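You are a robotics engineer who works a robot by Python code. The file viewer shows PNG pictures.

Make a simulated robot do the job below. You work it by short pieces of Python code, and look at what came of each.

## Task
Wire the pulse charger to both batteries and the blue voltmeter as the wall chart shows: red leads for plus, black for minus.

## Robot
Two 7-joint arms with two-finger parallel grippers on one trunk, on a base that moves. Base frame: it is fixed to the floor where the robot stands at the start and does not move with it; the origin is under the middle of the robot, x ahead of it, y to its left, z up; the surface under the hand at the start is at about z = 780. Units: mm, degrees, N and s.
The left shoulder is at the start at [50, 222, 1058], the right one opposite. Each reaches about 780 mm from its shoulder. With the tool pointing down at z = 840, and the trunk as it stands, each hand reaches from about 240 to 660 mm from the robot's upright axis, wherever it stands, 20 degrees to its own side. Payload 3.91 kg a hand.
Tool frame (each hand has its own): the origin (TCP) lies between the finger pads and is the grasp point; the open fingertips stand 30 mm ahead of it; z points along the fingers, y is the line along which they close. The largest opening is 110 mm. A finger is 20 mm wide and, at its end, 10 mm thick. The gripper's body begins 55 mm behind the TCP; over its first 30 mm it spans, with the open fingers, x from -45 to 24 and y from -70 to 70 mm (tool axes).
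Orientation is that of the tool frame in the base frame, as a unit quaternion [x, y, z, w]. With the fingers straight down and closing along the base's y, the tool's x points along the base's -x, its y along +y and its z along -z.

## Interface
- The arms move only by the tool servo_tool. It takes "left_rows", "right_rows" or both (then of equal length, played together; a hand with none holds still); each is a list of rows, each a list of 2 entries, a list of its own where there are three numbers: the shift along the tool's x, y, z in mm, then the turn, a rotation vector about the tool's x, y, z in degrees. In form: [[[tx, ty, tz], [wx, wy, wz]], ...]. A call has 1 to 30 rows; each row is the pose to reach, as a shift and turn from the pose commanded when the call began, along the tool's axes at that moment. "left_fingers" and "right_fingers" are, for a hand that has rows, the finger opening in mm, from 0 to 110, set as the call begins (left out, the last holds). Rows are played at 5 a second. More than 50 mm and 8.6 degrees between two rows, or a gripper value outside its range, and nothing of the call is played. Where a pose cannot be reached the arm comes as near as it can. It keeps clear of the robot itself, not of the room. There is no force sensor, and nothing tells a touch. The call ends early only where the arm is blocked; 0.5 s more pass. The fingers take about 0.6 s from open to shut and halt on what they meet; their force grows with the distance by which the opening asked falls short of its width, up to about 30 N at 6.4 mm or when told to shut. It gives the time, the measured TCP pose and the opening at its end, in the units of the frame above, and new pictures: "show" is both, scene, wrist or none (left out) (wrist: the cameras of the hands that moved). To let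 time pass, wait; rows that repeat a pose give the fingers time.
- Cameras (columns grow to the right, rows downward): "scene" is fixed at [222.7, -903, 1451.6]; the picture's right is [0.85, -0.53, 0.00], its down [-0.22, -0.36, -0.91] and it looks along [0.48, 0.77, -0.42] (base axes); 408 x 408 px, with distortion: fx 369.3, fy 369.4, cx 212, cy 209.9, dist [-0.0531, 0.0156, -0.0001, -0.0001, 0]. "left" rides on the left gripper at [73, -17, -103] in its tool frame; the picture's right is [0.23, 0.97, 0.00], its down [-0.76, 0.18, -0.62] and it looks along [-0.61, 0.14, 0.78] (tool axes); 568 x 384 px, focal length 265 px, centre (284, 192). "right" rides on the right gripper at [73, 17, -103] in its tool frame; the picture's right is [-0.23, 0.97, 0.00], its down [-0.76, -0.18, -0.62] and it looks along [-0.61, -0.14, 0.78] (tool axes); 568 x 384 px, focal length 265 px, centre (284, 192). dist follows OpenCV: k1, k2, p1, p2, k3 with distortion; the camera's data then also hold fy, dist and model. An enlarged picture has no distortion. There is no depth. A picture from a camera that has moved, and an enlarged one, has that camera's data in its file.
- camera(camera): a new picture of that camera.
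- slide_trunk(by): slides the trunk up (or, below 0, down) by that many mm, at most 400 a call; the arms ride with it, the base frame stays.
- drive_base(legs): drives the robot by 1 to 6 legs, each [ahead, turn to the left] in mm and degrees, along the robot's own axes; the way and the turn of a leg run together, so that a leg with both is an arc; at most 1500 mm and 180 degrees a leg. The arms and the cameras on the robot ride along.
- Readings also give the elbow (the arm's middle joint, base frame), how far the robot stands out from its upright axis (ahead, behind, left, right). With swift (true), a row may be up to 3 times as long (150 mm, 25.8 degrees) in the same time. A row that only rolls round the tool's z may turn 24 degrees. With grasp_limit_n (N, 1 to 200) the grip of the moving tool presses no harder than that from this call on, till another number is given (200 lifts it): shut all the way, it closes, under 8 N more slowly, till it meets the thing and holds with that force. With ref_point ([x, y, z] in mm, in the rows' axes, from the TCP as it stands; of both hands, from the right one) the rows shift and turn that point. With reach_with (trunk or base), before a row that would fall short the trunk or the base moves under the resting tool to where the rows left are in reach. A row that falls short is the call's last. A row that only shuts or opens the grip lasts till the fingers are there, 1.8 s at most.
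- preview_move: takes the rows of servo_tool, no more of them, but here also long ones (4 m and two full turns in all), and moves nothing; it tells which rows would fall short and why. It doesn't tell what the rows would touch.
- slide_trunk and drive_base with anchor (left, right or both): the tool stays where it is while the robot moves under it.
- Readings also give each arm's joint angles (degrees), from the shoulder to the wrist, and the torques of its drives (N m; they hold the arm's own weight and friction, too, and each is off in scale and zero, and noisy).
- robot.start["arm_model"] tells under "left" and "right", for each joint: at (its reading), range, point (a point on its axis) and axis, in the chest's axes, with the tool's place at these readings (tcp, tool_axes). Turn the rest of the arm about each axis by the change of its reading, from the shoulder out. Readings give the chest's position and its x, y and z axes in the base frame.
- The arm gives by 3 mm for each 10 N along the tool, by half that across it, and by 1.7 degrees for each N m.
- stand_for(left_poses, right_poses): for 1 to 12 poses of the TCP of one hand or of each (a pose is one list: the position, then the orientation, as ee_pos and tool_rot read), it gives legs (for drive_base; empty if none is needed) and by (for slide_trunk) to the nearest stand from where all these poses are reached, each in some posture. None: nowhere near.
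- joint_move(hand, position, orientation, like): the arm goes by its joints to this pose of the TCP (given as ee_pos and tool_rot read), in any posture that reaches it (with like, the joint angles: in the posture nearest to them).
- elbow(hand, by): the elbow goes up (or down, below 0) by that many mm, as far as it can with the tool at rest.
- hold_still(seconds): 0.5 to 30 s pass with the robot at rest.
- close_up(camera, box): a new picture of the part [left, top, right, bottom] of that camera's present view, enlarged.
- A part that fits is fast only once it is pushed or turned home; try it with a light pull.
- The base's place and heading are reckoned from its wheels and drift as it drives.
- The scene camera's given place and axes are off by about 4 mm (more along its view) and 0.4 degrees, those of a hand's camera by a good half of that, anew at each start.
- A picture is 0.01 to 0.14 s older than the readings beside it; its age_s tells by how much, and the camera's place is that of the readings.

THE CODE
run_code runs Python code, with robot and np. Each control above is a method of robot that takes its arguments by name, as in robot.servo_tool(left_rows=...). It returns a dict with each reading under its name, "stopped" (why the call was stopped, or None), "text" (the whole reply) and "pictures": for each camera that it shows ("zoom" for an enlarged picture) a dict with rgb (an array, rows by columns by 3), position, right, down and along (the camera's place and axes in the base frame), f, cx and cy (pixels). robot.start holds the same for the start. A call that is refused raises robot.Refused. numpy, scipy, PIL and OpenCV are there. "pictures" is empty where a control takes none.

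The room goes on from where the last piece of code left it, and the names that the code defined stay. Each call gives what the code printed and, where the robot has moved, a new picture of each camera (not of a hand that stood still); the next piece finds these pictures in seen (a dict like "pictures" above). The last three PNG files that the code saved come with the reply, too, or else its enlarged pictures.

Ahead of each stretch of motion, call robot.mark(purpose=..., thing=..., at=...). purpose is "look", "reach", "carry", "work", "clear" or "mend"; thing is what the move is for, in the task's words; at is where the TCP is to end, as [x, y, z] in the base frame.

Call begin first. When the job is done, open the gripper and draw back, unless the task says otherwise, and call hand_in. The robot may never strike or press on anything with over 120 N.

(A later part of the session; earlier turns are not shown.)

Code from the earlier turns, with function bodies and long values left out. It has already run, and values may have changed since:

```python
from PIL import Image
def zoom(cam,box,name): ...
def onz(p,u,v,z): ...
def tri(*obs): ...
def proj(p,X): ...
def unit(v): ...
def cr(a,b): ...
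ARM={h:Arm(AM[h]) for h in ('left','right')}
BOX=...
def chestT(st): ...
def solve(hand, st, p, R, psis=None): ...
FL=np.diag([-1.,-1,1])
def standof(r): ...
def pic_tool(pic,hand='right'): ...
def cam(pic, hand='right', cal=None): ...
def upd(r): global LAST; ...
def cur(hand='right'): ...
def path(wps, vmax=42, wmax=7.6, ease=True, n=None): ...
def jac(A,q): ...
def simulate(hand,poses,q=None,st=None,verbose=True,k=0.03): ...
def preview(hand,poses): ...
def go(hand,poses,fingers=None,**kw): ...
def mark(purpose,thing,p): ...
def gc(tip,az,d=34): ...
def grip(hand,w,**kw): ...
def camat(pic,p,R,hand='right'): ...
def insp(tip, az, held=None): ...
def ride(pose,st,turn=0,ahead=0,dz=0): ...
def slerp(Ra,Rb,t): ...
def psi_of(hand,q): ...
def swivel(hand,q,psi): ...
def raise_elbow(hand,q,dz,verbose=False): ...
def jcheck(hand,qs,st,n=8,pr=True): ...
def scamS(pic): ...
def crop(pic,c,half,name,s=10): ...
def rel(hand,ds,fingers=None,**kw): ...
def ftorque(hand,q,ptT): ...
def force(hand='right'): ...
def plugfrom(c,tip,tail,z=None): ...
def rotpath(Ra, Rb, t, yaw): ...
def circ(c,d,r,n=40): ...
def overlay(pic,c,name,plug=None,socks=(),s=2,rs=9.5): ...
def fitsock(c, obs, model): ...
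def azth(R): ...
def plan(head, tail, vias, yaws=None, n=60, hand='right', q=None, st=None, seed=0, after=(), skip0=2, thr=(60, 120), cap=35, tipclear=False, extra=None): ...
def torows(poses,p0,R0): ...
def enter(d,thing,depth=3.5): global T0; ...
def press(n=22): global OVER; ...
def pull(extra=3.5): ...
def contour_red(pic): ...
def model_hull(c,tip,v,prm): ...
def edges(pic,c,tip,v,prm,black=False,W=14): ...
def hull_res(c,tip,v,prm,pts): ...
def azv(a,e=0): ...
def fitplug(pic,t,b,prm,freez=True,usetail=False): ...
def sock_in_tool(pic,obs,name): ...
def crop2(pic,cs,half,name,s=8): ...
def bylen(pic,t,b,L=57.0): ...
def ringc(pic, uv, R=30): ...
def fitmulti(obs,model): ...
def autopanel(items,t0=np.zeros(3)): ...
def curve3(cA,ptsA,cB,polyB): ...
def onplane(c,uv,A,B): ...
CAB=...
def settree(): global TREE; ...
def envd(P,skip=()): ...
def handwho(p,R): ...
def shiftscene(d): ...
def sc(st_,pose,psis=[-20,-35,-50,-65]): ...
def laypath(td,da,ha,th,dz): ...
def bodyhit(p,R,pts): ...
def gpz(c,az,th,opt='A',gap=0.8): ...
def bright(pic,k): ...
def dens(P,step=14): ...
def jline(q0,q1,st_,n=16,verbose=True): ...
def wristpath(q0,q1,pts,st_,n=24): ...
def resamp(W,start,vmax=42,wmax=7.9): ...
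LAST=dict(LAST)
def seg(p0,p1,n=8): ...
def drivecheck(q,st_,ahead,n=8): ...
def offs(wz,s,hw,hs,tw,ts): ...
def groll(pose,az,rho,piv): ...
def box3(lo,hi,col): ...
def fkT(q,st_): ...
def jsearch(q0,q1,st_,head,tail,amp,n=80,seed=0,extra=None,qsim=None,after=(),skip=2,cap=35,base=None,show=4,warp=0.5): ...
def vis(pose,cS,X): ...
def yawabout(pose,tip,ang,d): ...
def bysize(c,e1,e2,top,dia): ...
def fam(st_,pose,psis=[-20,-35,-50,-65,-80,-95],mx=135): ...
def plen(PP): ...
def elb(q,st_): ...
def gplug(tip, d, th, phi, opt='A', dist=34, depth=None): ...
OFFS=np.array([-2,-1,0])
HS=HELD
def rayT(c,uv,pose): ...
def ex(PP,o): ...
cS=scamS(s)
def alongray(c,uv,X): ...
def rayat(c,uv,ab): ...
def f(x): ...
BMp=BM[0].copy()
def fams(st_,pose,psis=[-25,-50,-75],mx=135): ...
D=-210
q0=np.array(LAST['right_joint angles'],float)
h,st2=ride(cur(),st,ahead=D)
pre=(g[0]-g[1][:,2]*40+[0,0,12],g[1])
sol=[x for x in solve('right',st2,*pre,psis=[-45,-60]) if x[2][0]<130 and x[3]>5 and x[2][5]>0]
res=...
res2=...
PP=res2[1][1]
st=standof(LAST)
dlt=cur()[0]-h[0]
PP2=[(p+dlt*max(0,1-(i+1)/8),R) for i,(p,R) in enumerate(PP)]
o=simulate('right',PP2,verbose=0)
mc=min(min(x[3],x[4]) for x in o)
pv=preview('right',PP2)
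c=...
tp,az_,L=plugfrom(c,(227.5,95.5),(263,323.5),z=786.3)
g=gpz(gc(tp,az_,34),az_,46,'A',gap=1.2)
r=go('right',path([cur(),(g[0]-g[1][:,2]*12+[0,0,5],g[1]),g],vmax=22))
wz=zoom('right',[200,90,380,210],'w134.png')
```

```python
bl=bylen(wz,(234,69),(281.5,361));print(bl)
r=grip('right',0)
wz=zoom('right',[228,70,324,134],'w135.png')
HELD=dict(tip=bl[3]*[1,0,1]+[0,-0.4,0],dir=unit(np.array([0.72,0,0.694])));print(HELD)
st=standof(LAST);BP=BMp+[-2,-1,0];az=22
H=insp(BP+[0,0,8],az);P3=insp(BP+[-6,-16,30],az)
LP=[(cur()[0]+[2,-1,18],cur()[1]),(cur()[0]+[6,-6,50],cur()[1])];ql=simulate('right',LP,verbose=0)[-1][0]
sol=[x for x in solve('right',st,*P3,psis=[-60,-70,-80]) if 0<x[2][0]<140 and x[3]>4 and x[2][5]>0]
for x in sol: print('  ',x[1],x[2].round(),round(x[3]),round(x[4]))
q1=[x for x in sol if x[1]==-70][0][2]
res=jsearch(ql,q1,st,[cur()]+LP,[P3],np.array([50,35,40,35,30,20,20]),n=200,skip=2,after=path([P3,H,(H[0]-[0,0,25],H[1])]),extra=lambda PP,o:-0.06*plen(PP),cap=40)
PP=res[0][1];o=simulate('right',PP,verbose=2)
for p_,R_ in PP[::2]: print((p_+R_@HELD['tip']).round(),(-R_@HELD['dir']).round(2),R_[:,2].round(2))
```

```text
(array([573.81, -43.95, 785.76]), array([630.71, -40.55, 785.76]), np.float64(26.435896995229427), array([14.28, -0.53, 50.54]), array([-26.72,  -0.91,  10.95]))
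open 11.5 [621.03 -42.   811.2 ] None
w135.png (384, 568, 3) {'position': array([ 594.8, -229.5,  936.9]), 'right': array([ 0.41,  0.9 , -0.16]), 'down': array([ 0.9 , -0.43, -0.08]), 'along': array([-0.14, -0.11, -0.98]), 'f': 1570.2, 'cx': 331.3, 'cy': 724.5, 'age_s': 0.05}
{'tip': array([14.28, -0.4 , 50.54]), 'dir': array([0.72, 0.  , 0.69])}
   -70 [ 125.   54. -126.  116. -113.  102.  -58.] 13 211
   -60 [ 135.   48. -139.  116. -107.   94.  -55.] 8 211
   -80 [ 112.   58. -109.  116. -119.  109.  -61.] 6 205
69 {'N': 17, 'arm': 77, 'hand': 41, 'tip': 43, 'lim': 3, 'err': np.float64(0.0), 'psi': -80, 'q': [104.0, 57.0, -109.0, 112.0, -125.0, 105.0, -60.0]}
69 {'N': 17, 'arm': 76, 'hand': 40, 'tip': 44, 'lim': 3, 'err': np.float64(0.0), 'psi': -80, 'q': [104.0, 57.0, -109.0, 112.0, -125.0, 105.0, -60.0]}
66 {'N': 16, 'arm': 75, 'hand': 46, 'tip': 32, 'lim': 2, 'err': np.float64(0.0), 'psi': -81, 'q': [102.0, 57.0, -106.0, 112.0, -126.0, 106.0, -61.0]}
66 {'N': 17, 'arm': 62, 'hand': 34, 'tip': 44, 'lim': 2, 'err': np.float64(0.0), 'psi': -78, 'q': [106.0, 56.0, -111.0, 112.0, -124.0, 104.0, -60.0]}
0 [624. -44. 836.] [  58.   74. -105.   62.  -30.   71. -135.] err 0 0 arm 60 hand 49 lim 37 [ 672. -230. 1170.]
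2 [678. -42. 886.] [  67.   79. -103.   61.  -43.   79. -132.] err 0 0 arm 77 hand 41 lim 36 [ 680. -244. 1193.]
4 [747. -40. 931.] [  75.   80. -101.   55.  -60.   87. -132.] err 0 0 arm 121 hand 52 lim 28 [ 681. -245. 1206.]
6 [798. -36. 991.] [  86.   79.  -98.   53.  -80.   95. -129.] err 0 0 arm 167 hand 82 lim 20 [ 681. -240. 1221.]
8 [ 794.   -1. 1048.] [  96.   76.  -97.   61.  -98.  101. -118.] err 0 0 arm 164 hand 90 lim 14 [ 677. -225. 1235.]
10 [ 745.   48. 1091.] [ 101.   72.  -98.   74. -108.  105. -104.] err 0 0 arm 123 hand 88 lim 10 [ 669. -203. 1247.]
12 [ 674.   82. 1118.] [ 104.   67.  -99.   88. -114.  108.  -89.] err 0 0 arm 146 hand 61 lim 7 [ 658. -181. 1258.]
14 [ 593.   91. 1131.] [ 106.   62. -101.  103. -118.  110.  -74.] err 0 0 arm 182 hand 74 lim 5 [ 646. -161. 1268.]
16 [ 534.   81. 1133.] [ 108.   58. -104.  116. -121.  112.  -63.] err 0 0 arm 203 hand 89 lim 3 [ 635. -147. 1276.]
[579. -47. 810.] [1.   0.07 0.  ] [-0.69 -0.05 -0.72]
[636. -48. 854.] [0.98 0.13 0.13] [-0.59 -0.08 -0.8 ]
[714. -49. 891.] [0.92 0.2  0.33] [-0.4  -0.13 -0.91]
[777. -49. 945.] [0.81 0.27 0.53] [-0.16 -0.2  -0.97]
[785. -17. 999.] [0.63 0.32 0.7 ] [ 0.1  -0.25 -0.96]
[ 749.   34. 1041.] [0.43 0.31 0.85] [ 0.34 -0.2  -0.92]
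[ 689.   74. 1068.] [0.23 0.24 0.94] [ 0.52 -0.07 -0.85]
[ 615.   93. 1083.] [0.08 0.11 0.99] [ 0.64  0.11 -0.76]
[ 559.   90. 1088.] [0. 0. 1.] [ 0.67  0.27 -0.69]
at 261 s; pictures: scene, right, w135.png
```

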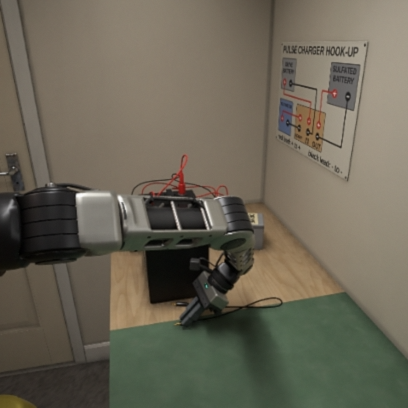

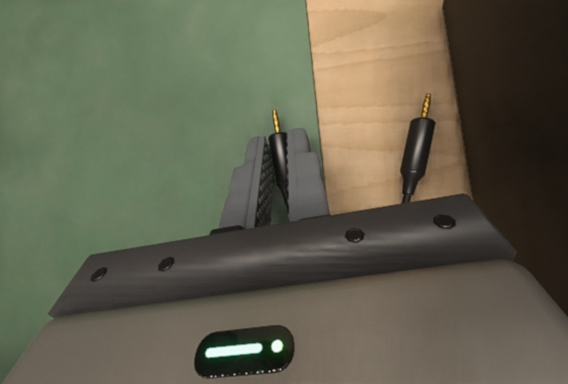

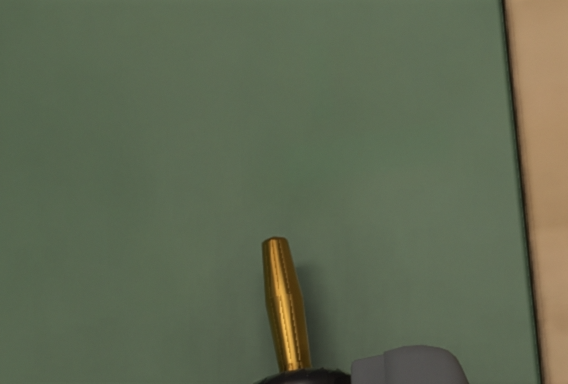

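```python
az=36;H=insp(BP+[0,0,8],az);P3=insp(BP+[-4,-16,30],az)
def segdist(a0,a1,b0,b1):
    A=np.linspace(a0,a1,60);B=np.linspace(b0,b1,120);return np.linalg.norm(A[:,None]-B[None],axis=2).min()
def losclear(q,st_,X):
    c_,C=chestT(st_);P=jac(ARM['right'],np.array(q,float))[3];S,E,W=[c_+C@P[i] for i in (1,3,5)];o_=cS['position'];return round(segdist(S,E,o_,X)),round(segdist(E,W,o_,X))
print('then',losclear([99.0,43.0,-104.6,59.7,-125.3,76.7,-97.6],(168.7,-371.8,89.8,1228.4),BMp))
PP=plan([cur()]+LP,[P3],[([620,-70,920],[720,-20,1020]),([570,-30,1080],[680,50,1170])],n=60,yaws=[az+180-183.4],thr=(60,134),after=path([P3,H,(H[0]-[0,0,25],H[1])]),tipclear=True,extra=lambda PP,o:-0.08*plen(PP))
o=simulate('right',PP+path([P3,H]),verbose=2);print(losclear(o[-1][0],st,BMp+[0,0,15]))
```

```text
then (66, 108)
66 {'N': 15, 'yaw': 33, 'arm': 71, 'hand': 48, 'tip': 45, 'lim': 6, 'err': np.float64(0.0), 'psi': -90, 'q': [87.0, 66.0, -89.0, 120.0, -136.0, 103.0, -76.0]}
66 {'N': 15, 'yaw': 33, 'arm': 70, 'hand': 38, 'tip': 71, 'lim': 6, 'err': np.float64(0.0), 'psi': -90, 'q': [88.0, 66.0, -90.0, 120.0, -136.0, 102.0, -76.0]}
65 {'N': 15, 'yaw': 33, 'arm': 72, 'hand': 50, 'tip': 65, 'lim': 5, 'err': np.float64(0.0), 'psi': -91, 'q': [86.0, 66.0, -87.0, 120.0, -137.0, 103.0, -77.0]}
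[([621.0, -42.0, 811.0], [184.0, 46.0]), ([623.0, -43.0, 829.0], [184.0, 46.0]), ([627.0, -48.0, 861.0], [184.0, 46.0]), ([632.0, -58.0, 1001.0], [195.0, 81.0]), ([636.0, 33.0, 1097.0], [205.0, 111.0]), ([539.0, 75.0, 1133.0], [216.0, 136.0])]
0 [624. -44. 836.] [  58.   74. -105.   61.  -30.   71. -135.] err 0 0 arm 60 hand 49 lim 37 [ 672. -230. 1170.]
2 [629. -52. 905.] [  70.   87. -102.   82.  -51.   70. -119.] err 0 0 arm 71 hand 48 lim 45 [ 688. -284. 1213.]
4 [631. -56. 961.] [  76.   95.  -94.   98.  -71.   75. -104.] err 0 0 arm 121 hand 54 lim 40 [ 690. -321. 1228.]
6 [ 632.  -56. 1012.] [ 80.  98. -87. 110. -85.  84. -95.] err 0 0 arm 165 hand 77 lim 31 [ 689. -335. 1233.]
8 [ 635.  -10. 1063.] [ 84.  91. -80. 111. -97.  93. -91.] err 0 0 arm 177 hand 82 lim 22 [ 690. -298. 1230.]
10 [ 636.   37. 1100.] [  87.   83.  -78.  110. -110.   99.  -92.] err 0 0 arm 186 hand 67 lim 16 [ 685. -256. 1229.]
12 [ 593.   62. 1123.] [  89.   76.  -79.  118. -122.  103.  -86.] err 0 0 arm 194 hand 72 lim 12 [ 676. -221. 1230.]
14 [ 539.   75. 1133.] [  91.   67.  -83.  124. -131.  109.  -80.] err 0 0 arm 204 hand 89 lim 6 [ 658. -178. 1233.]
15 [ 543.   91. 1111.] [  89.   66.  -86.  120. -134.  105.  -79.] err 0 0 arm 181 hand 66 lim 10 [ 655. -173. 1228.]
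(9, 69)
at 261 s; pictures: none, as the robot has not moved
```

```python
az=26;H=insp(BP+[0,0,8],az);P3=insp(BP+[-4,-16,30],az)
sol=[x for x in solve('right',st,*P3,psis=[-62,-70]) if 0<x[2][0]<140 and x[3]>4 and x[2][5]>0]
for x in sol: print('  ',x[1],x[2].round(),round(x[3]),round(x[4]),losclear(x[2],st,BMp+[0,0,15]))
res3=jsearch(ql,sol[0][2],st,[cur()]+LP,[P3],np.array([50,35,40,35,30,20,20]),n=300,skip=2,after=path([P3,H]),extra=lambda PP,o:-0.05*plen(PP)+0.8*min(60,losclear(o[-1][0],st,BMp+[0,0,15])[0]),cap=35,base=res[0][2],warp=0.6,seed=5)
PP=res3[0][1];o=simulate('right',PP+path([P3,H]),verbose=2);print(losclear(o[-1][0],st,BMp+[0,0,15]),plen(PP))
```

```text
-70 [ 128.   56. -128.  118. -115.   99.  -60.] 16 210 (60, 135)
   -62 [ 136.   51. -139.  118. -110.   93.  -58.] 8 210 (74, 152)
99 {'N': 21, 'arm': 77, 'hand': 39, 'tip': 40, 'lim': 5, 'err': np.float64(0.0), 'psi': -79, 'q': [111.0, 58.0, -113.0, 115.0, -123.0, 103.0, -64.0]}
98 {'N': 24, 'arm': 84, 'hand': 33, 'tip': 30, 'lim': 6, 'err': np.float64(0.0), 'psi': -75, 'q': [116.0, 57.0, -118.0, 115.0, -121.0, 101.0, -63.0]}
97 {'N': 21, 'arm': 75, 'hand': 35, 'tip': 40, 'lim': 5, 'err': np.float64(0.0), 'psi': -80, 'q': [109.0, 59.0, -110.0, 115.0, -124.0, 104.0, -65.0]}
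96 {'N': 22, 'arm': 78, 'hand': 36, 'tip': 42, 'lim': 9, 'err': np.float64(0.0), 'psi': -77, 'q': [113.0, 58.0, -115.0, 115.0, -122.0, 102.0, -63.0]}
0 [624. -44. 836.] [  58.   74. -105.   62.  -30.   71. -135.] err 0 0 arm 60 hand 49 lim 37 [ 672. -230. 1170.]
2 [659. -47. 900.] [  66.   78. -104.   59.  -37.   85. -122.] err 0 0 arm 77 hand 39 lim 30 [ 679. -241. 1191.]
4 [716. -48. 942.] [  73.   79. -102.   50.  -44.   94. -108.] err 0 0 arm 128 hand 57 lim 21 [ 680. -241. 1201.]
6 [748. -51. 982.] [  81.   79. -102.   48.  -57.  102.  -93.] err 0 0 arm 160 hand 80 lim 13 [ 680. -239. 1213.]
8 [ 742.  -36. 1013.] [  90.   77. -102.   55.  -73.  107.  -81.] err 0 0 arm 153 hand 69 lim 8 [ 678. -227. 1225.]
10 [ 719.  -10. 1036.] [  96.   74. -103.   67.  -85.  109.  -75.] err 0 0 arm 118 hand 48 lim 6 [ 673. -213. 1235.]
12 [ 690.   17. 1057.] [ 101.   71. -104.   78.  -94.  110.  -71.] err 0 0 arm 96 hand 51 lim 5 [ 667. -200. 1245.]
14 [ 656.   41. 1078.] [ 105.   68. -106.   89. -102.  110.  -69.] err 0 0 arm 122 hand 55 lim 5 [ 661. -187. 1255.]
16 [ 617.   62. 1099.] [ 108.   65. -108.  100. -109.  109.  -68.] err 0 0 arm 155 hand 44 lim 6 [ 654. -176. 1267.]
18 [ 573.   74. 1119.] [ 111.   62. -109.  111. -116.  108.  -66.] err 0 0 arm 184 hand 63 lim 7 [ 647. -167. 1278.]
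20 [ 537.   79. 1133.] [ 114.   60. -111.  118. -120.  107.  -65.] err 0 0 arm 206 hand 88 lim 8 [ 640. -159. 1288.]
21 [ 541.   95. 1111.] [ 111.   58. -113.  115. -123.  103.  -64.] err 0 0 arm 184 hand 65 lim 12 [ 636. -150. 1283.]
(43, 105) 505.75745956385776
at 261 s; pictures: none, as the robot has not moved
```

```python
pv=preview('right',PP);print(pv)
if 'every row' in pv:
    mark('carry','black lead to SULFATED battery minus',H[0]);r=go('right',PP+[PP[-1]])
    wz=zoom('right',[228,30,348,130],'w136.png');s=zoom('scene',[122,176,190,244],'s136.png');print(losclear(LAST['right_joint angles'],standof(LAST),BMp+[0,0,15]))
```

```text
every row is in reach
t 265.5 stop None at [ 536.6   80.5 1132.1] err [-0.5  1.4 -0.8] 0.2 open 11.5 q [109.4, 60.4, -107.0, 118.2, -122.6, 107.7, -64.9] elb [ 641. -156. 1282.] chest z 1234.4
w136.png (384, 568, 3) {'position': array([ 408.9,  -97.3, 1151.3]), 'right': array([0.04, 0.99, 0.17]), 'down': array([ 0.1 , -0.17,  0.98]), 'along': array([ 0.99, -0.02, -0.1 ]), 'f': 1019.1, 'cx': 268.6, 'cy': 622.1, 'age_s': 0.044}
s136.png (408, 408, 3) {'position': array([ 222.7, -903. , 1451.6]), 'right': array([ 0.85, -0.53,  0.  ]), 'down': array([-0.22, -0.36, -0.91]), 'along': array([ 0.48,  0.77, -0.42]), 'f': 2203.9, 'cx': 539.1, 'cy': 203.1, 'age_s': 0.027}
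(43, 109)
at 266 s; pictures: scene, right, w136.png, s136.png
```

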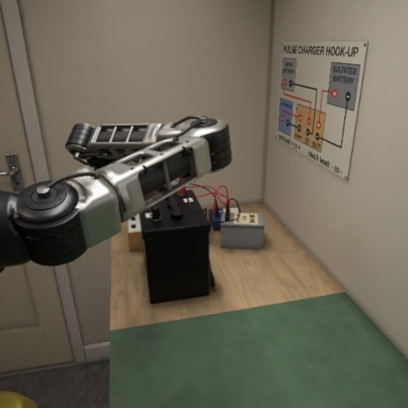

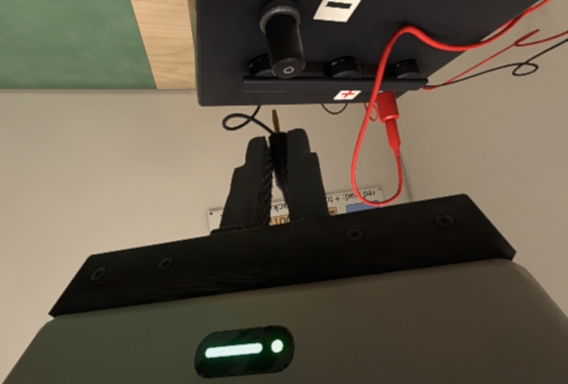

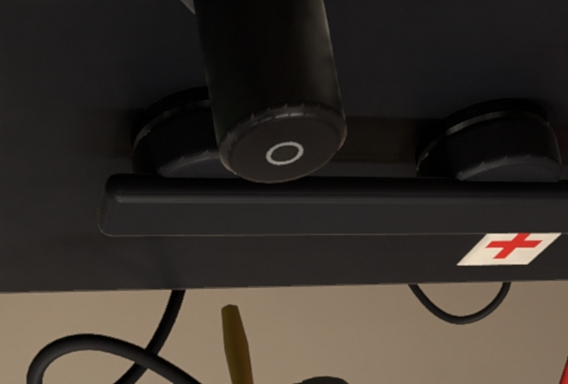

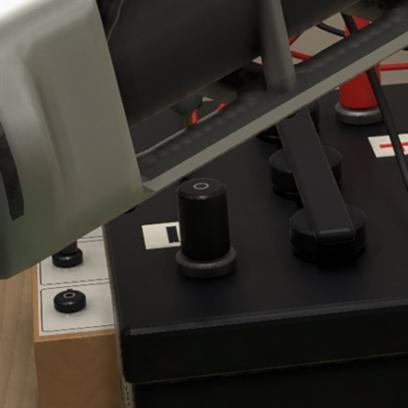

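```python
c=cam(wz);cS=scamS(s);p,R=pic_tool(wz);Hh=tri((c,284,153),(cS,201.5,185.5));print(Hh,p+R@HELD['tip'],proj(cS,p+R@HELD['tip']),proj(c,p+R@HELD['tip']))
sb=dict(s);sb['rgb']=np.clip(s['rgb'].astype(float)**0.7*255**0.3,0,255).astype(np.uint8);crop(sb,(195,120),30,'c136.png',12)
s2=zoom('scene',[170,190,260,310],'s137.png')
```

```text
(array([ 567.62,  108.94, 1057.87]), array([1.12, 1.12])) [ 561.93   92.55 1087.24] [187.28 141.62] [231.55 311.02]
s137.png (408, 408, 3) {'position': array([ 222.7, -903. , 1451.6]), 'right': array([ 0.85, -0.53,  0.  ]), 'down': array([-0.22, -0.36, -0.91]), 'along': array([ 0.48,  0.77, -0.42]), 'f': 1250.7, 'cx': 193.6, 'cy': 67.4, 'age_s': 0.027}
at 266 s; pictures: c136.png, s137.png
```

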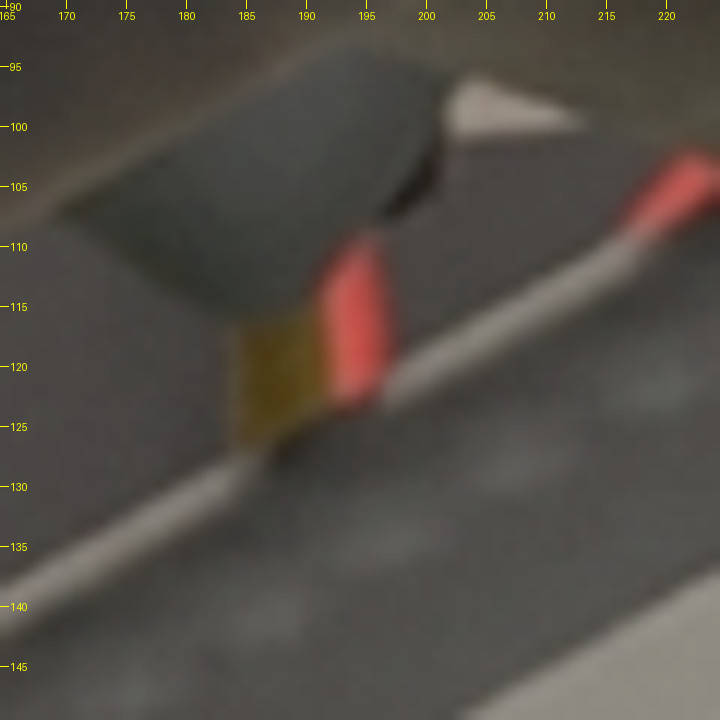

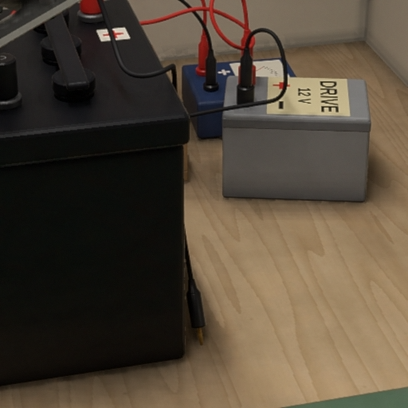

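```python
T_=tri((c,229.5,307),(cS,190.2,141));d=Hh[0]-T_[0];print(T_,d)
r=rel('right',[d*[0.35,0.35,0.2],d*[0.8,0.8,0.5],d+[0,0,6],d+[0,0,6]])
wz=zoom('right',[228,70,324,134],'w138.png');s=zoom('scene',[122,176,190,244],'s138.png')
sb=dict(s);sb['rgb']=np.clip(s['rgb'].astype(float)**0.7*255**0.3,0,255).astype(np.uint8);crop(sb,(200,165),35,'c138.png',10)
```

```text
(array([ 563.14,   92.89, 1086.64]), array([0.61, 0.61])) [  4.48  16.05 -28.76]
t 267.2 stop None moved [  5.7  15.1 -23.2] at [ 542.3   95.6 1108.9] open 11.5 tq [7.68, -1.98, 6.97, -0.53, -0.48, 0.25, 0.05]
w138.png (384, 568, 3) {'position': array([ 418.3,  -83.8, 1127.8]), 'right': array([0.04, 0.99, 0.17]), 'down': array([ 0.1 , -0.17,  0.98]), 'along': array([ 0.99, -0.02, -0.11]), 'f': 1570.2, 'cx': 331.3, 'cy': 724.5, 'age_s': 0.031}
s138.png (408, 408, 3) {'position': array([ 222.7, -903. , 1451.6]), 'right': array([ 0.85, -0.53,  0.  ]), 'down': array([-0.22, -0.36, -0.91]), 'along': array([ 0.48,  0.77, -0.42]), 'f': 2203.9, 'cx': 539.1, 'cy': 203.1, 'age_s': 0.049}
at 267 s; pictures: scene, right, w138.png, s138.png, c138.png
```

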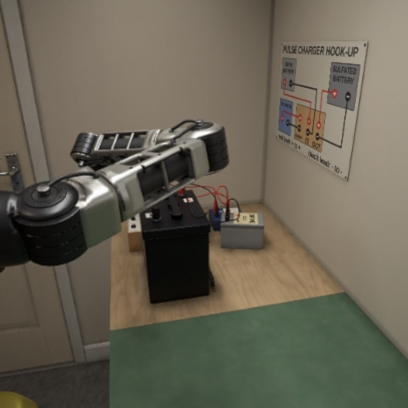

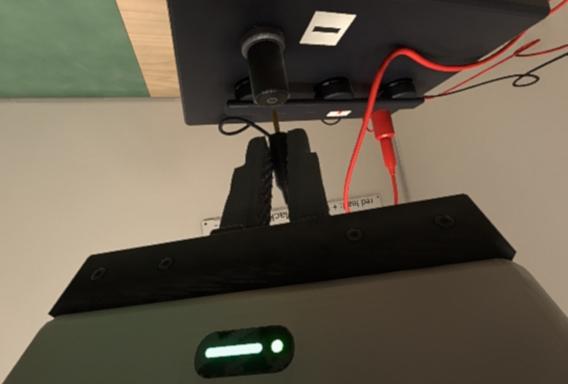

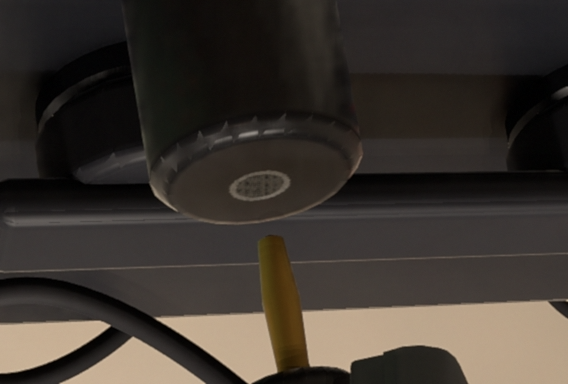

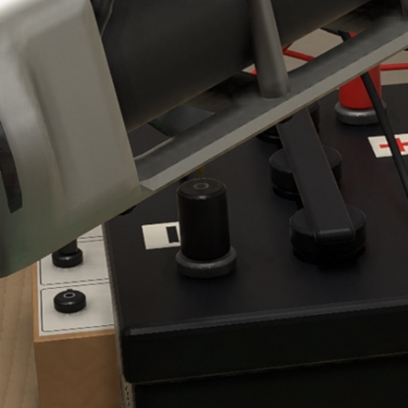

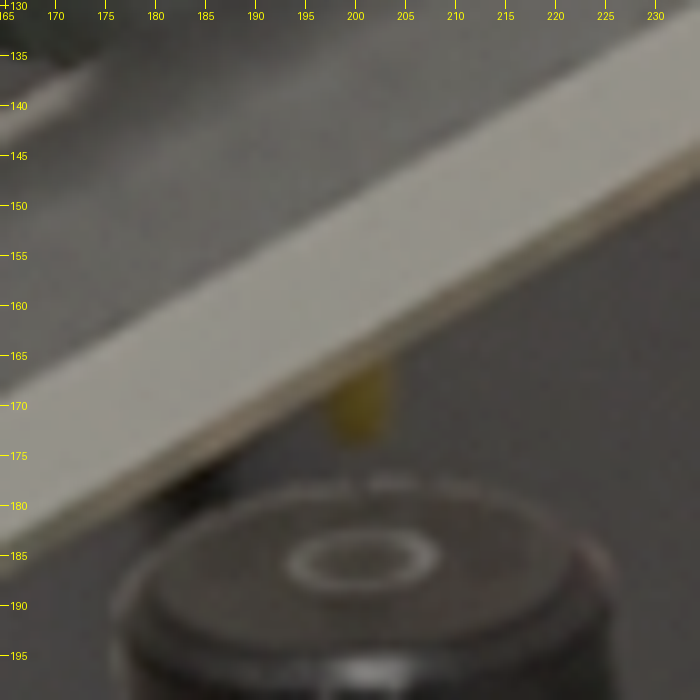

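```python
d=offs(wz,s,(259.5,185.5),(200.7,185.4),(271.5,237.5),(200.4,173.3))
if np.abs(d[:2]).max()<3 and -9<d[2]<-4:
    r=enter(d,'black plug into SULFATED battery minus')
    wz=zoom('right',[228,70,324,134],'w139.png')
```

```text
(array([ 567.21,  108.52, 1057.7 ]), array([1.52, 1.52])) (array([ 567.53,  108.97, 1063.25]), array([1.53, 1.53]))
d [-0.32 -0.45 -5.55]
t 268.5 stop None moved [-0.4  0.8 -9.8] at [ 541.9   96.4 1099.1] open 11.5 tq [6.86, -2.98, 6.45, -0.58, -0.16, 0.16, 0.06]
F 1.7
w139.png (384, 568, 3) {'position': array([ 417.2,  -84.6, 1117.9]), 'right': array([0.04, 0.99, 0.16]), 'down': array([ 0.1 , -0.17,  0.98]), 'along': array([ 0.99, -0.03, -0.1 ]), 'f': 1570.2, 'cx': 331.3, 'cy': 724.5, 'age_s': 0.033}
at 268 s; pictures: scene, right, w139.png
```

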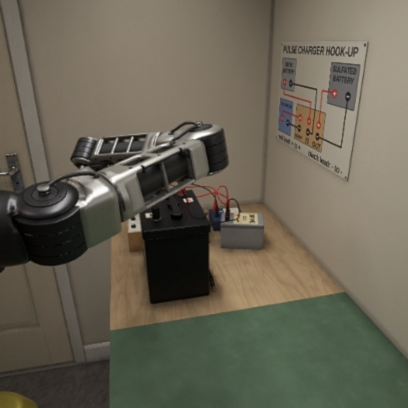

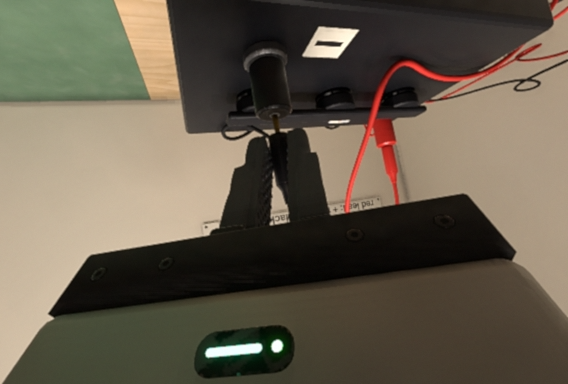

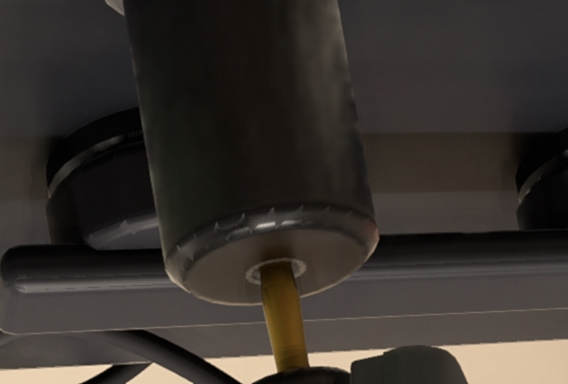

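```python
r=press(21.5)
r=pull(3)
wz=zoom('right',[228,90,324,154],'w140.png')
s=zoom('scene',[175,235,243,303],'s140.png');cS=scamS(s)
sb=dict(s);sb['rgb']=np.clip(s['rgb'].astype(float)**0.55*255**0.45,0,255).astype(np.uint8);Image.fromarray(sb['rgb']).resize((816,816),Image.BICUBIC).save('s140.png')
s2=zoom('scene',[160,180,240,260],'s141.png');Image.fromarray(np.clip(s2['rgb'].astype(float)**0.55*255**0.45,0,255).astype(np.uint8)).resize((816,816),Image.BICUBIC).save('s141.png')
```

```text
t 269.3 stop None moved [ -1.4   0.  -12.1] at [ 540.5   96.5 1087. ] open 11.5 tq [1.88, -3.49, 1.82, 0.1, 1.1, -1.37, 0.12]
F 14.8 over 9.400000000000091
t 270.0 stop None moved [ 1.4 -0.7  1.3] at [ 541.9   95.8 1088.3] open 11.5 tq [9.99, -1.48, 9.16, -0.89, -0.86, 0.91, -0.03]
F -5.9
w140.png (384, 568, 3) {'position': array([ 418. ,  -85.3, 1107.7]), 'right': array([0.04, 0.99, 0.16]), 'down': array([ 0.11, -0.17,  0.98]), 'along': array([ 0.99, -0.03, -0.11]), 'f': 1570.2, 'cx': 331.3, 'cy': 606.2, 'age_s': 0.032}
s140.png (408, 408, 3) {'position': array([ 222.7, -903. , 1451.6]), 'right': array([ 0.85, -0.53,  0.  ]), 'down': array([-0.22, -0.36, -0.91]), 'along': array([ 0.48,  0.77, -0.42]), 'f': 2203.9, 'cx': 221.7, 'cy': -149.8, 'age_s': 0.05}
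s141.png (408, 408, 3) {'position': array([ 222.7, -903. , 1451.6]), 'right': array([ 0.85, -0.53,  0.  ]), 'down': array([-0.22, -0.36, -0.91]), 'along': array([ 0.48,  0.77, -0.42]), 'f': 1879.4, 'cx': 265.1, 'cy': 152.3, 'age_s': 0.05}
at 270 s; pictures: scene, right, w140.png, s140.png, s141.png
```

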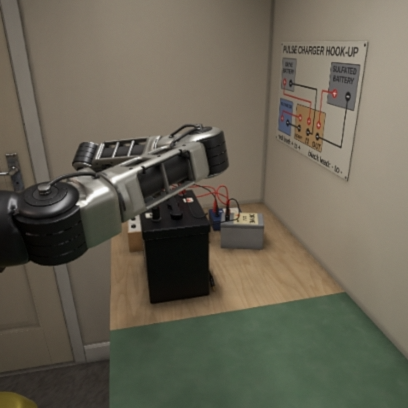

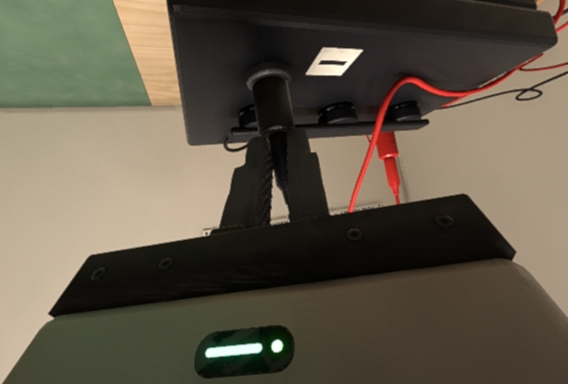

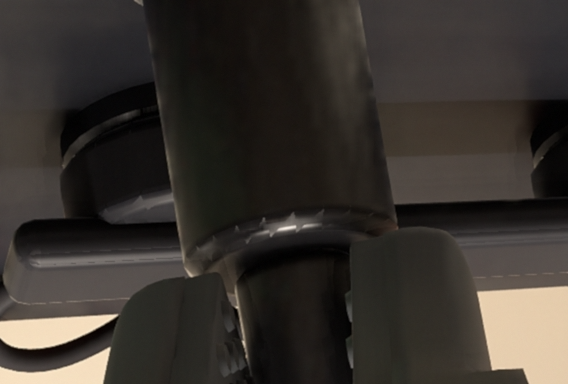

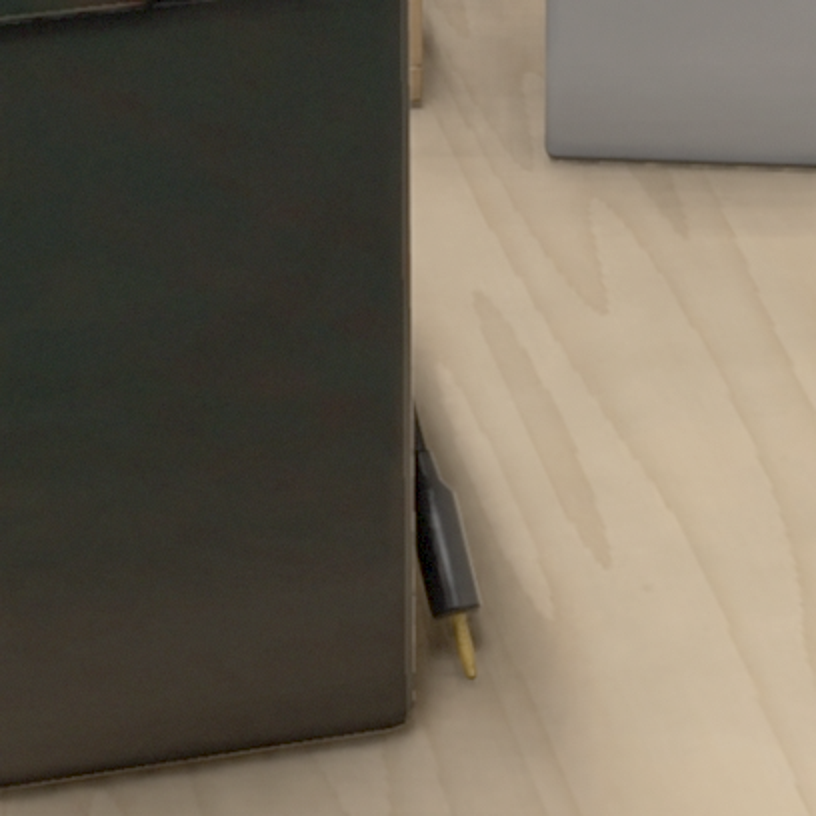

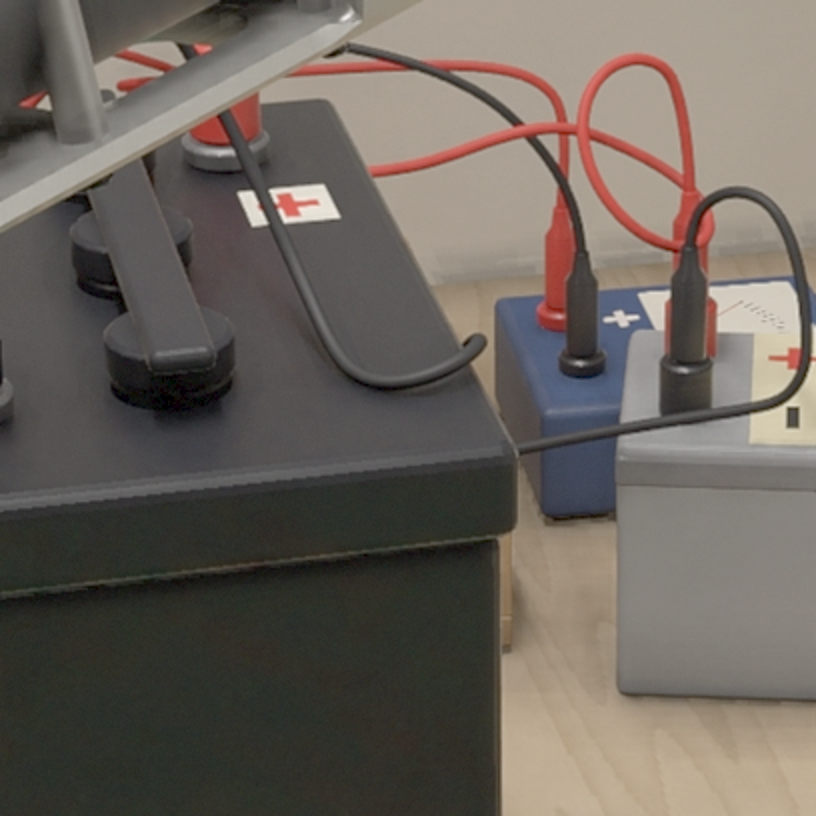

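```python
cS=scamS(s);corner=onz(cS,203,361.5,780);tipK=onz(cS,236,338,781.3);print(corner,tipK)
o_=cS['position'];v=unit(onz(cS,207,227,800)-o_);los=unit(tipK-o_);b_=v@(tipK-o_);perp=(o_+v*b_)-tipK;print(np.linalg.norm(perp),perp)
cS2=scamS(s2);print('lid',onz(cS2,256,222,1008),onz(cS2,165,50,1008),'cable',onz(cS2,190,191,1011),onz(cS2,241,171,1015))
dK=-unit(perp);print(dK)
BOX['big']=([528,66,775],[697,320,975],0)
CAB['6']=dens([[567,108,1058],[567,108,1120],[590,108,1150],[630,105,1100],[665,100,1015],[705,120,1010],[715,150,960],[712,150,880]]);settree()
nW=unit(np.array([1,-0.05,0.]))
def gwall(tip,d,th,phi,opt='A',dist=34,prot=5.5):
    d=unit(d);n=unit(nW-d*(d@nW));u=cr(n,d);u=u*np.sign(u[2]);e=-(n*np.cos(np.radians(phi))+u*np.sin(np.radians(phi)));t=np.radians(th)
    z=d*np.cos(t)+e*np.sin(t);x=d*np.sin(t)-e*np.cos(t);R=np.column_stack([x,cr(z,x),z])
    w=min(1,max(0,(90-th)/22));c_=np.array(tip)-d*dist;p=c_-z*(30-6*(1-w))+x*10*w;p=p+e*(prot-((p+z*30-x*10-c_)@e))
    return p,(R if opt=='A' else R@FL)
st=standof(LAST)
for th in (42,52,62):
    for phi in (10,20,30):
        g=gwall(tipK+OFFS,dK,th,phi);print(th,phi,g[0].round(),g[1][:,2].round(2),handwho(*g))
        for b in (-120,-60): print('     ',b,[x for x in fams((169,b,90,st[3]),g,psis=[-15,-35,-55]) if x[1][5]>0])
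```

```text
[700.62  66.63 780.  ] [720.45  79.04 781.3 ]
56.03585317889567 [-6.53 32.95 44.85]
lid [ 708.15   77.95 1008.  ] [ 710.58  334.14 1008.  ] cable [ 680.99  117.4  1011.  ] [ 711.83  127.19 1015.  ]
[ 0.12 -0.59 -0.8 ]
42 10 [734. 105. 826.] [-0.56 -0.37 -0.74] [(21, 'cab', 0), (30, 'big', 47)]
      -120 [(-35, [50, 64, -111, 28, -37, 93, 61], 8), (-15, [59, 62, -138, 28, -18, 91, 56], 7), (-55, [39, 65, -82, 28, -56, 97, 64], 6)]
      -60 [(-35, [43, 76, -104, 46, -41, 85, 62], 25), (-55, [13, 75, -55, 46, -60, 91, 67], 21)]
42 20 [733. 102. 828.] [-0.53 -0.27 -0.8 ] [(20, 'cab', 0), (24, 'big', 47)]
      -120 [(-35, [58, 73, -118, 45, -35, 81, 72], 31), (-55, [32, 74, -74, 45, -54, 86, 77], 28)]
      -60 [(-35, [45, 83, -104, 56, -40, 76, 71], 37), (-55, [-12, 79, -31, 56, -59, 83, 77], 34)]
42 30 [731.  99. 830.] [-0.48 -0.19 -0.86] [(13, 'big', 12), (19, 'cab', 0)]
      -120 [(-55, [16, 80, -58, 57, -55, 77, 89], 35), (-35, [71, 80, -131, 57, -35, 70, 82], 40)]
      -60 [(-35, [49, 89, -108, 66, -40, 66, 80], 44), (-55, [-45, 80, 3, 66, -60, 75, 88], 38)]
52 10 [737. 102. 822.] [-0.69 -0.28 -0.66] [(30, 'table', 49), (36, 'big', 47)]
      -120 []
      -60 [(-55, [19, 67, -61, 25, -54, 102, 57], 6), (-35, [30, 68, -90, 25, -35, 98, 53], 2), (-15, [41, 67, -119, 25, -16, 97, 49], -7)]
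52 20 [736.  98. 825.] [-0.65 -0.17 -0.74] [(30, 'big', 47), (35, 'table', 49)]
      -120 [(-15, [53, 66, -132, 29, -9, 89, 59], 23), (-35, [42, 69, -102, 29, -28, 91, 64], 22), (-55, [28, 68, -70, 29, -47, 94, 68], 18)]
      -60 [(-35, [22, 78, -82, 44, -33, 85, 63], 37), (-55, [-5, 75, -37, 44, -51, 90, 69], 29), (-15, [54, 76, -132, 44, -13, 82, 56], 25)]
52 30 [734.  95. 827.] [-0.59 -0.07 -0.8 ] [(23, 'big', 47), (36, 'cab', 0)]
      -120 [(-35, [46, 79, -106, 48, -27, 76, 73], 45), (-55, [7, 77, -50, 48, -46, 81, 80], 40)]
      -60 [(-35, [-12, 85, -48, 57, -31, 73, 71], 49), (-55, [-37, 76, -5, 57, -51, 79, 79], 42)]
62 10 [739.  98. 818.] [-0.8  -0.18 -0.57] [(23, 'table', 15), (41, 'big', 47)]
      -120 []
      -60 []
62 20 [737.  95. 821.] [-0.76 -0.06 -0.65] [(29, 'table', 49), (35, 'big', 47)]
      -120 []
      -60 [(-15, [28, 69, -106, 24, -8, 97, 52], 13), (-35, [17, 69, -76, 24, -27, 98, 56], 11), (-55, [7, 67, -47, 24, -46, 101, 60], 6)]
62 30 [735.  92. 823.] [-0.69  0.05 -0.73] [(27, 'big', 47), (35, 'table', 49)]
      -120 [(-35, [27, 75, -87, 37, -19, 84, 67], 37), (-55, [7, 72, -49, 37, -39, 88, 72], 36), (-15, [48, 73, -126, 37, 0, 83, 60], 36)]
      -60 [(-15, [33, 81, -111, 45, -4, 80, 56], 44), (-35, [-10, 79, -49, 45, -24, 82, 64], 42), (-55, [-27, 73, -15, 45, -43, 86, 70], 38)]
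at 270 s; pictures: none, as the robot has not moved
```

```python
BOX['big']=([528,66,775],[701,322,975],0);BOX['lid']=([520,60,972],[710,330,1008],0);nW=unit(np.array([1,-0.01,0.]))
g=gwall(tipK+[-4,-2,0],dK,50,22);pre=(g[0]-g[1][:,2]*50,g[1]);D=305;st2=ride(cur(),st,ahead=D)[1]
S=(pre[0]+[18,-12,45],pre[1]);Sc=(S[0]-[0,D,0],S[1]);print(g[0],pre[0],handwho(*g))
sol=[x for x in solve('right',st,*Sc,psis=[-15,-25,-35]) if -30<x[2][0]<130 and x[3]>5 and x[2][5]>0]
for x in sol:
    o=simulate('right',path([S,pre,g]),q=x[2],st=st2,verbose=0);print('  ',x[1],x[2].round(),round(x[3]),round(x[4]),drivecheck(x[2],st,D,n=14),[round(y[3]) for y in o],o[-1][0].round())
p,R=cur();RET=[(p-R[:,2]*14+[0,0,2],R),(p-R[:,2]*38+[0,0,6],R)];ql=simulate('right',RET,verbose=0)[-1][0]
HELD=dict(tip=np.array([0,0,30.]),dir=HS['dir'])
def ex(PP,o):
    o2=simulate('right',path([S,pre,g]),q=o[-1][0],st=st2,verbose=0);return -0.05*plen(PP)+min(40,min(y[3] for y in o2))
res=jsearch(ql,sol[-1][2],st,[cur()]+RET,[Sc],np.array([45,35,40,40,30,25,25]),n=200,skip=2,extra=ex,cap=40,warp=0.6)
PP=res[0][1];o=simulate('right',PP,verbose=2);qe=o[-1][0];print(drivecheck(qe,st,D,n=14));o=simulate('right',path([S,pre,g]),q=qe,st=st2)
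```

```text
[733.08  98.03 825.3 ] [764.49 107.57 863.01] [(23, 'big', 47), (32, 'cab', 0)]
   -35 [  67.   86. -124.   43.  -33.   94.   62.] 21 148 [60. 70.] [49, 38, 36, 39] [  50.   79. -120.   48.  -23.   79.   61.]
105 {'N': 35, 'arm': 125, 'hand': 50, 'tip': 41, 'lim': 8, 'err': np.float64(0.0), 'psi': -35, 'q': [67.0, 86.0, -124.0, 43.0, -33.0, 94.0, 62.0]}
105 {'N': 36, 'arm': 106, 'hand': 51, 'tip': 43, 'lim': 8, 'err': np.float64(0.0), 'psi': -36, 'q': [62.0, 86.0, -119.0, 43.0, -34.0, 94.0, 63.0]}
104 {'N': 34, 'arm': 114, 'hand': 48, 'tip': 37, 'lim': 8, 'err': np.float64(0.0), 'psi': -37, 'q': [59.0, 86.0, -115.0, 43.0, -35.0, 94.0, 63.0]}
104 {'N': 36, 'arm': 86, 'hand': 48, 'tip': 43, 'lim': 7, 'err': np.float64(0.0), 'psi': -37, 'q': [60.0, 86.0, -116.0, 43.0, -34.0, 94.0, 63.0]}
0 [ 526.   89. 1109.] [ 106.   57. -108.  116. -124.  106.  -62.] err 0 0 arm 152 hand 53 lim 9 [ 632. -143. 1278.]
2 [ 523.   51. 1089.] [ 106.   62. -107.  120. -114.  104.  -55.] err 0 0 arm 155 hand 57 lim 11 [ 647. -165. 1272.]
4 [ 535.   10. 1048.] [ 102.   72. -107.  123. -108.   98.  -48.] err 0 0 arm 135 hand 56 lim 17 [ 669. -206. 1253.]
6 [ 547.  -18. 1032.] [ 101.   81. -106.  125. -104.   93.  -41.] err 0 0 arm 125 hand 61 lim 19 [ 683. -249. 1242.]
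8 [ 563.  -43. 1024.] [ 100.   89. -105.  126. -102.   90.  -33.] err 0 0 arm 127 hand 78 lim 18 [ 689. -291. 1234.]
10 [ 582.  -66. 1020.] [  99.   97. -104.  126.  -99.   88.  -25.] err 0 0 arm 138 hand 96 lim 18 [ 690. -331. 1228.]
12 [ 603.  -87. 1018.] [  98.  104. -102.  126.  -97.   87.  -17.] err 0 0 arm 156 hand 99 lim 18 [ 686. -365. 1223.]
14 [ 624. -107. 1017.] [  97.  109. -101.  124.  -95.   87.   -8.] err 0 0 arm 174 hand 109 lim 20 [ 680. -391. 1222.]
16 [ 645. -126. 1016.] [  96.  113. -100.  121.  -93.   87.    0.] err 0 0 arm 194 hand 127 lim 23 [ 674. -411. 1222.]
18 [ 666. -143. 1012.] [ 94. 115. -99. 117. -90.  88.   9.] err 0 0 arm 212 hand 143 lim 27 [ 669. -424. 1223.]
20 [ 684. -159. 1005.] [  92.  116. -100.  111.  -86.   88.   17.] err 0 0 arm 227 hand 155 lim 27 [ 667. -429. 1227.]
22 [ 700. -173.  993.] [  90.  116. -101.  105.  -82.   88.   26.] err 0 0 arm 227 hand 177 lim 27 [ 668. -428. 1230.]
24 [ 714. -187.  978.] [  88.  114. -104.   97.  -77.   88.   33.] err 0 0 arm 226 hand 182 lim 27 [ 670. -421. 1234.]
26 [ 725. -199.  959.] [  86.  111. -108.   89.  -70.   87.   40.] err 0 0 arm 227 hand 188 lim 28 [ 675. -407. 1235.]
28 [ 735. -209.  940.] [  83.  107. -113.   79.  -62.   88.   46.] err 0 0 arm 221 hand 164 lim 27 [ 682. -384. 1235.]
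30 [ 747. -215.  922.] [  80.  100. -119.   67.  -52.   88.   52.] err 0 0 arm 195 hand 140 lim 27 [ 688. -352. 1232.]
32 [ 764. -215.  911.] [  74.   93. -123.   55.  -41.   90.   57.] err 0 0 arm 169 hand 125 lim 24 [ 690. -315. 1223.]
34 [ 782. -209.  908.] [  67.   86. -124.   43.  -33.   94.   62.] err 0 0 arm 148 hand 119 lim 21 [ 687. -285. 1209.]
[60. 70.]
0 [777. 103. 889.] [  62.   83. -123.   41.  -29.   92.   61.] err 0 0 arm 49 hand 63 lim 23 [ 686.   33. 1199.]
1 [763. 108. 861.] [  56.   79. -123.   41.  -25.   88.   60.] err 0 0 arm 38 hand 53 lim 24 [ 682.   43. 1186.]
2 [744. 103. 836.] [  52.   79. -121.   45.  -23.   82.   61.] err 0 0 arm 36 hand 33 lim 26 [ 681.   42. 1181.]
3 [733.  98. 825.] [  50.   79. -120.   48.  -23.   79.   61.] err 0 0 arm 39 hand 23 lim 27 [ 682.   38. 1181.]
at 270 s; pictures: none, as the robot has not moved
```

```python
pv=preview('right',PP);print(pv)
if 'every row' in pv:
    mark('clear','black plug in SULFATED battery minus',RET[-1][0]);r=grip('right',22)
    mark('reach','second plug of the last black lead',g[0]);r=go('right',PP)
    print(drivecheck(np.array(LAST['right_joint angles']),standof(LAST),D,n=14))
```

```text
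every row is in reach
open 22.2 [ 541.64   95.28 1092.4 ] None
t 274.8 stop None at [ 656.6 -135.4 1014.7] err [ 0.8 -1.   0.6] 0.3 open 22.2 q [101.1, 114.9, -102.6, 119.3, -92.5, 91.3, 4.6] elb [ 667. -420. 1203.] chest z 1230.3
t 278.6 stop None at [ 783.3 -210.1  908.3] err [ 0.8 -0.6  0.3] 0.5 open 22.2 q [83.0, 85.1, -143.3, 42.6, -29.9, 94.1, 61.6] elb [ 686. -284. 1209.] chest z 1230.7
[57. 69.]
at 279 s; pictures: scene, right
```

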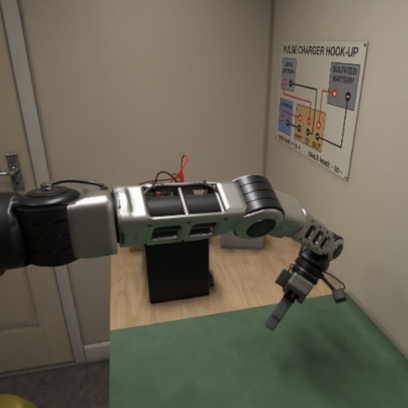

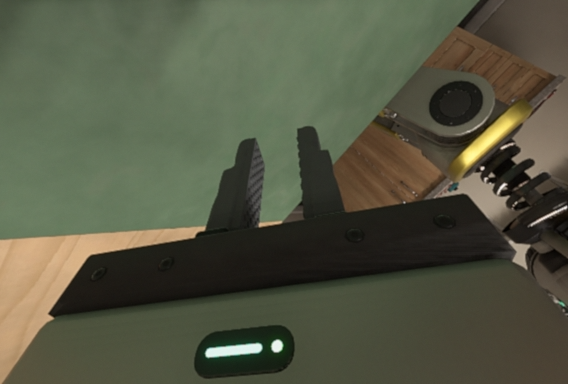

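```python
r=upd(robot.drive_base(legs=[[D,0]]));st=standof(LAST);print(r['stopped'],st,cur()[0])
wz=zoom('right',[170,20,410,180],'w142.png');c=cam(wz);wb=dict(wz);wb['rgb']=np.clip(wz['rgb'].astype(float)**0.6*255**0.4,0,255).astype(np.uint8);overlay(wb,c,'w142.png',(tipK+[-4,-2,0],dK))
s=zoom('scene',[175,235,243,303],'s142.png')
```

```text
None (np.float64(171.58679682535114), np.float64(-56.35619890673664), np.float64(89.98193389423065), np.float64(1230.9)) [785.05  98.93 907.3 ]
w142.png (384, 568, 3) {'position': array([ 864.9, -233.4,  964.5]), 'right': array([-0.69, -0.4 ,  0.6 ]), 'down': array([0.18, 0.7 , 0.69]), 'along': array([-0.7 ,  0.59, -0.41]), 'f': 628.1, 'cx': 269.8, 'cy': 409.7, 'age_s': 0.02}
s142.png (408, 408, 3) {'position': array([ 222.7, -903. , 1451.6]), 'right': array([ 0.85, -0.53,  0.  ]), 'down': array([-0.22, -0.36, -0.91]), 'along': array([ 0.48,  0.77, -0.42]), 'f': 2203.9, 'cx': 221.7, 'cy': -149.8, 'age_s': 0.039}
at 281 s; pictures: scene, right, left, w142.png, s142.png
```

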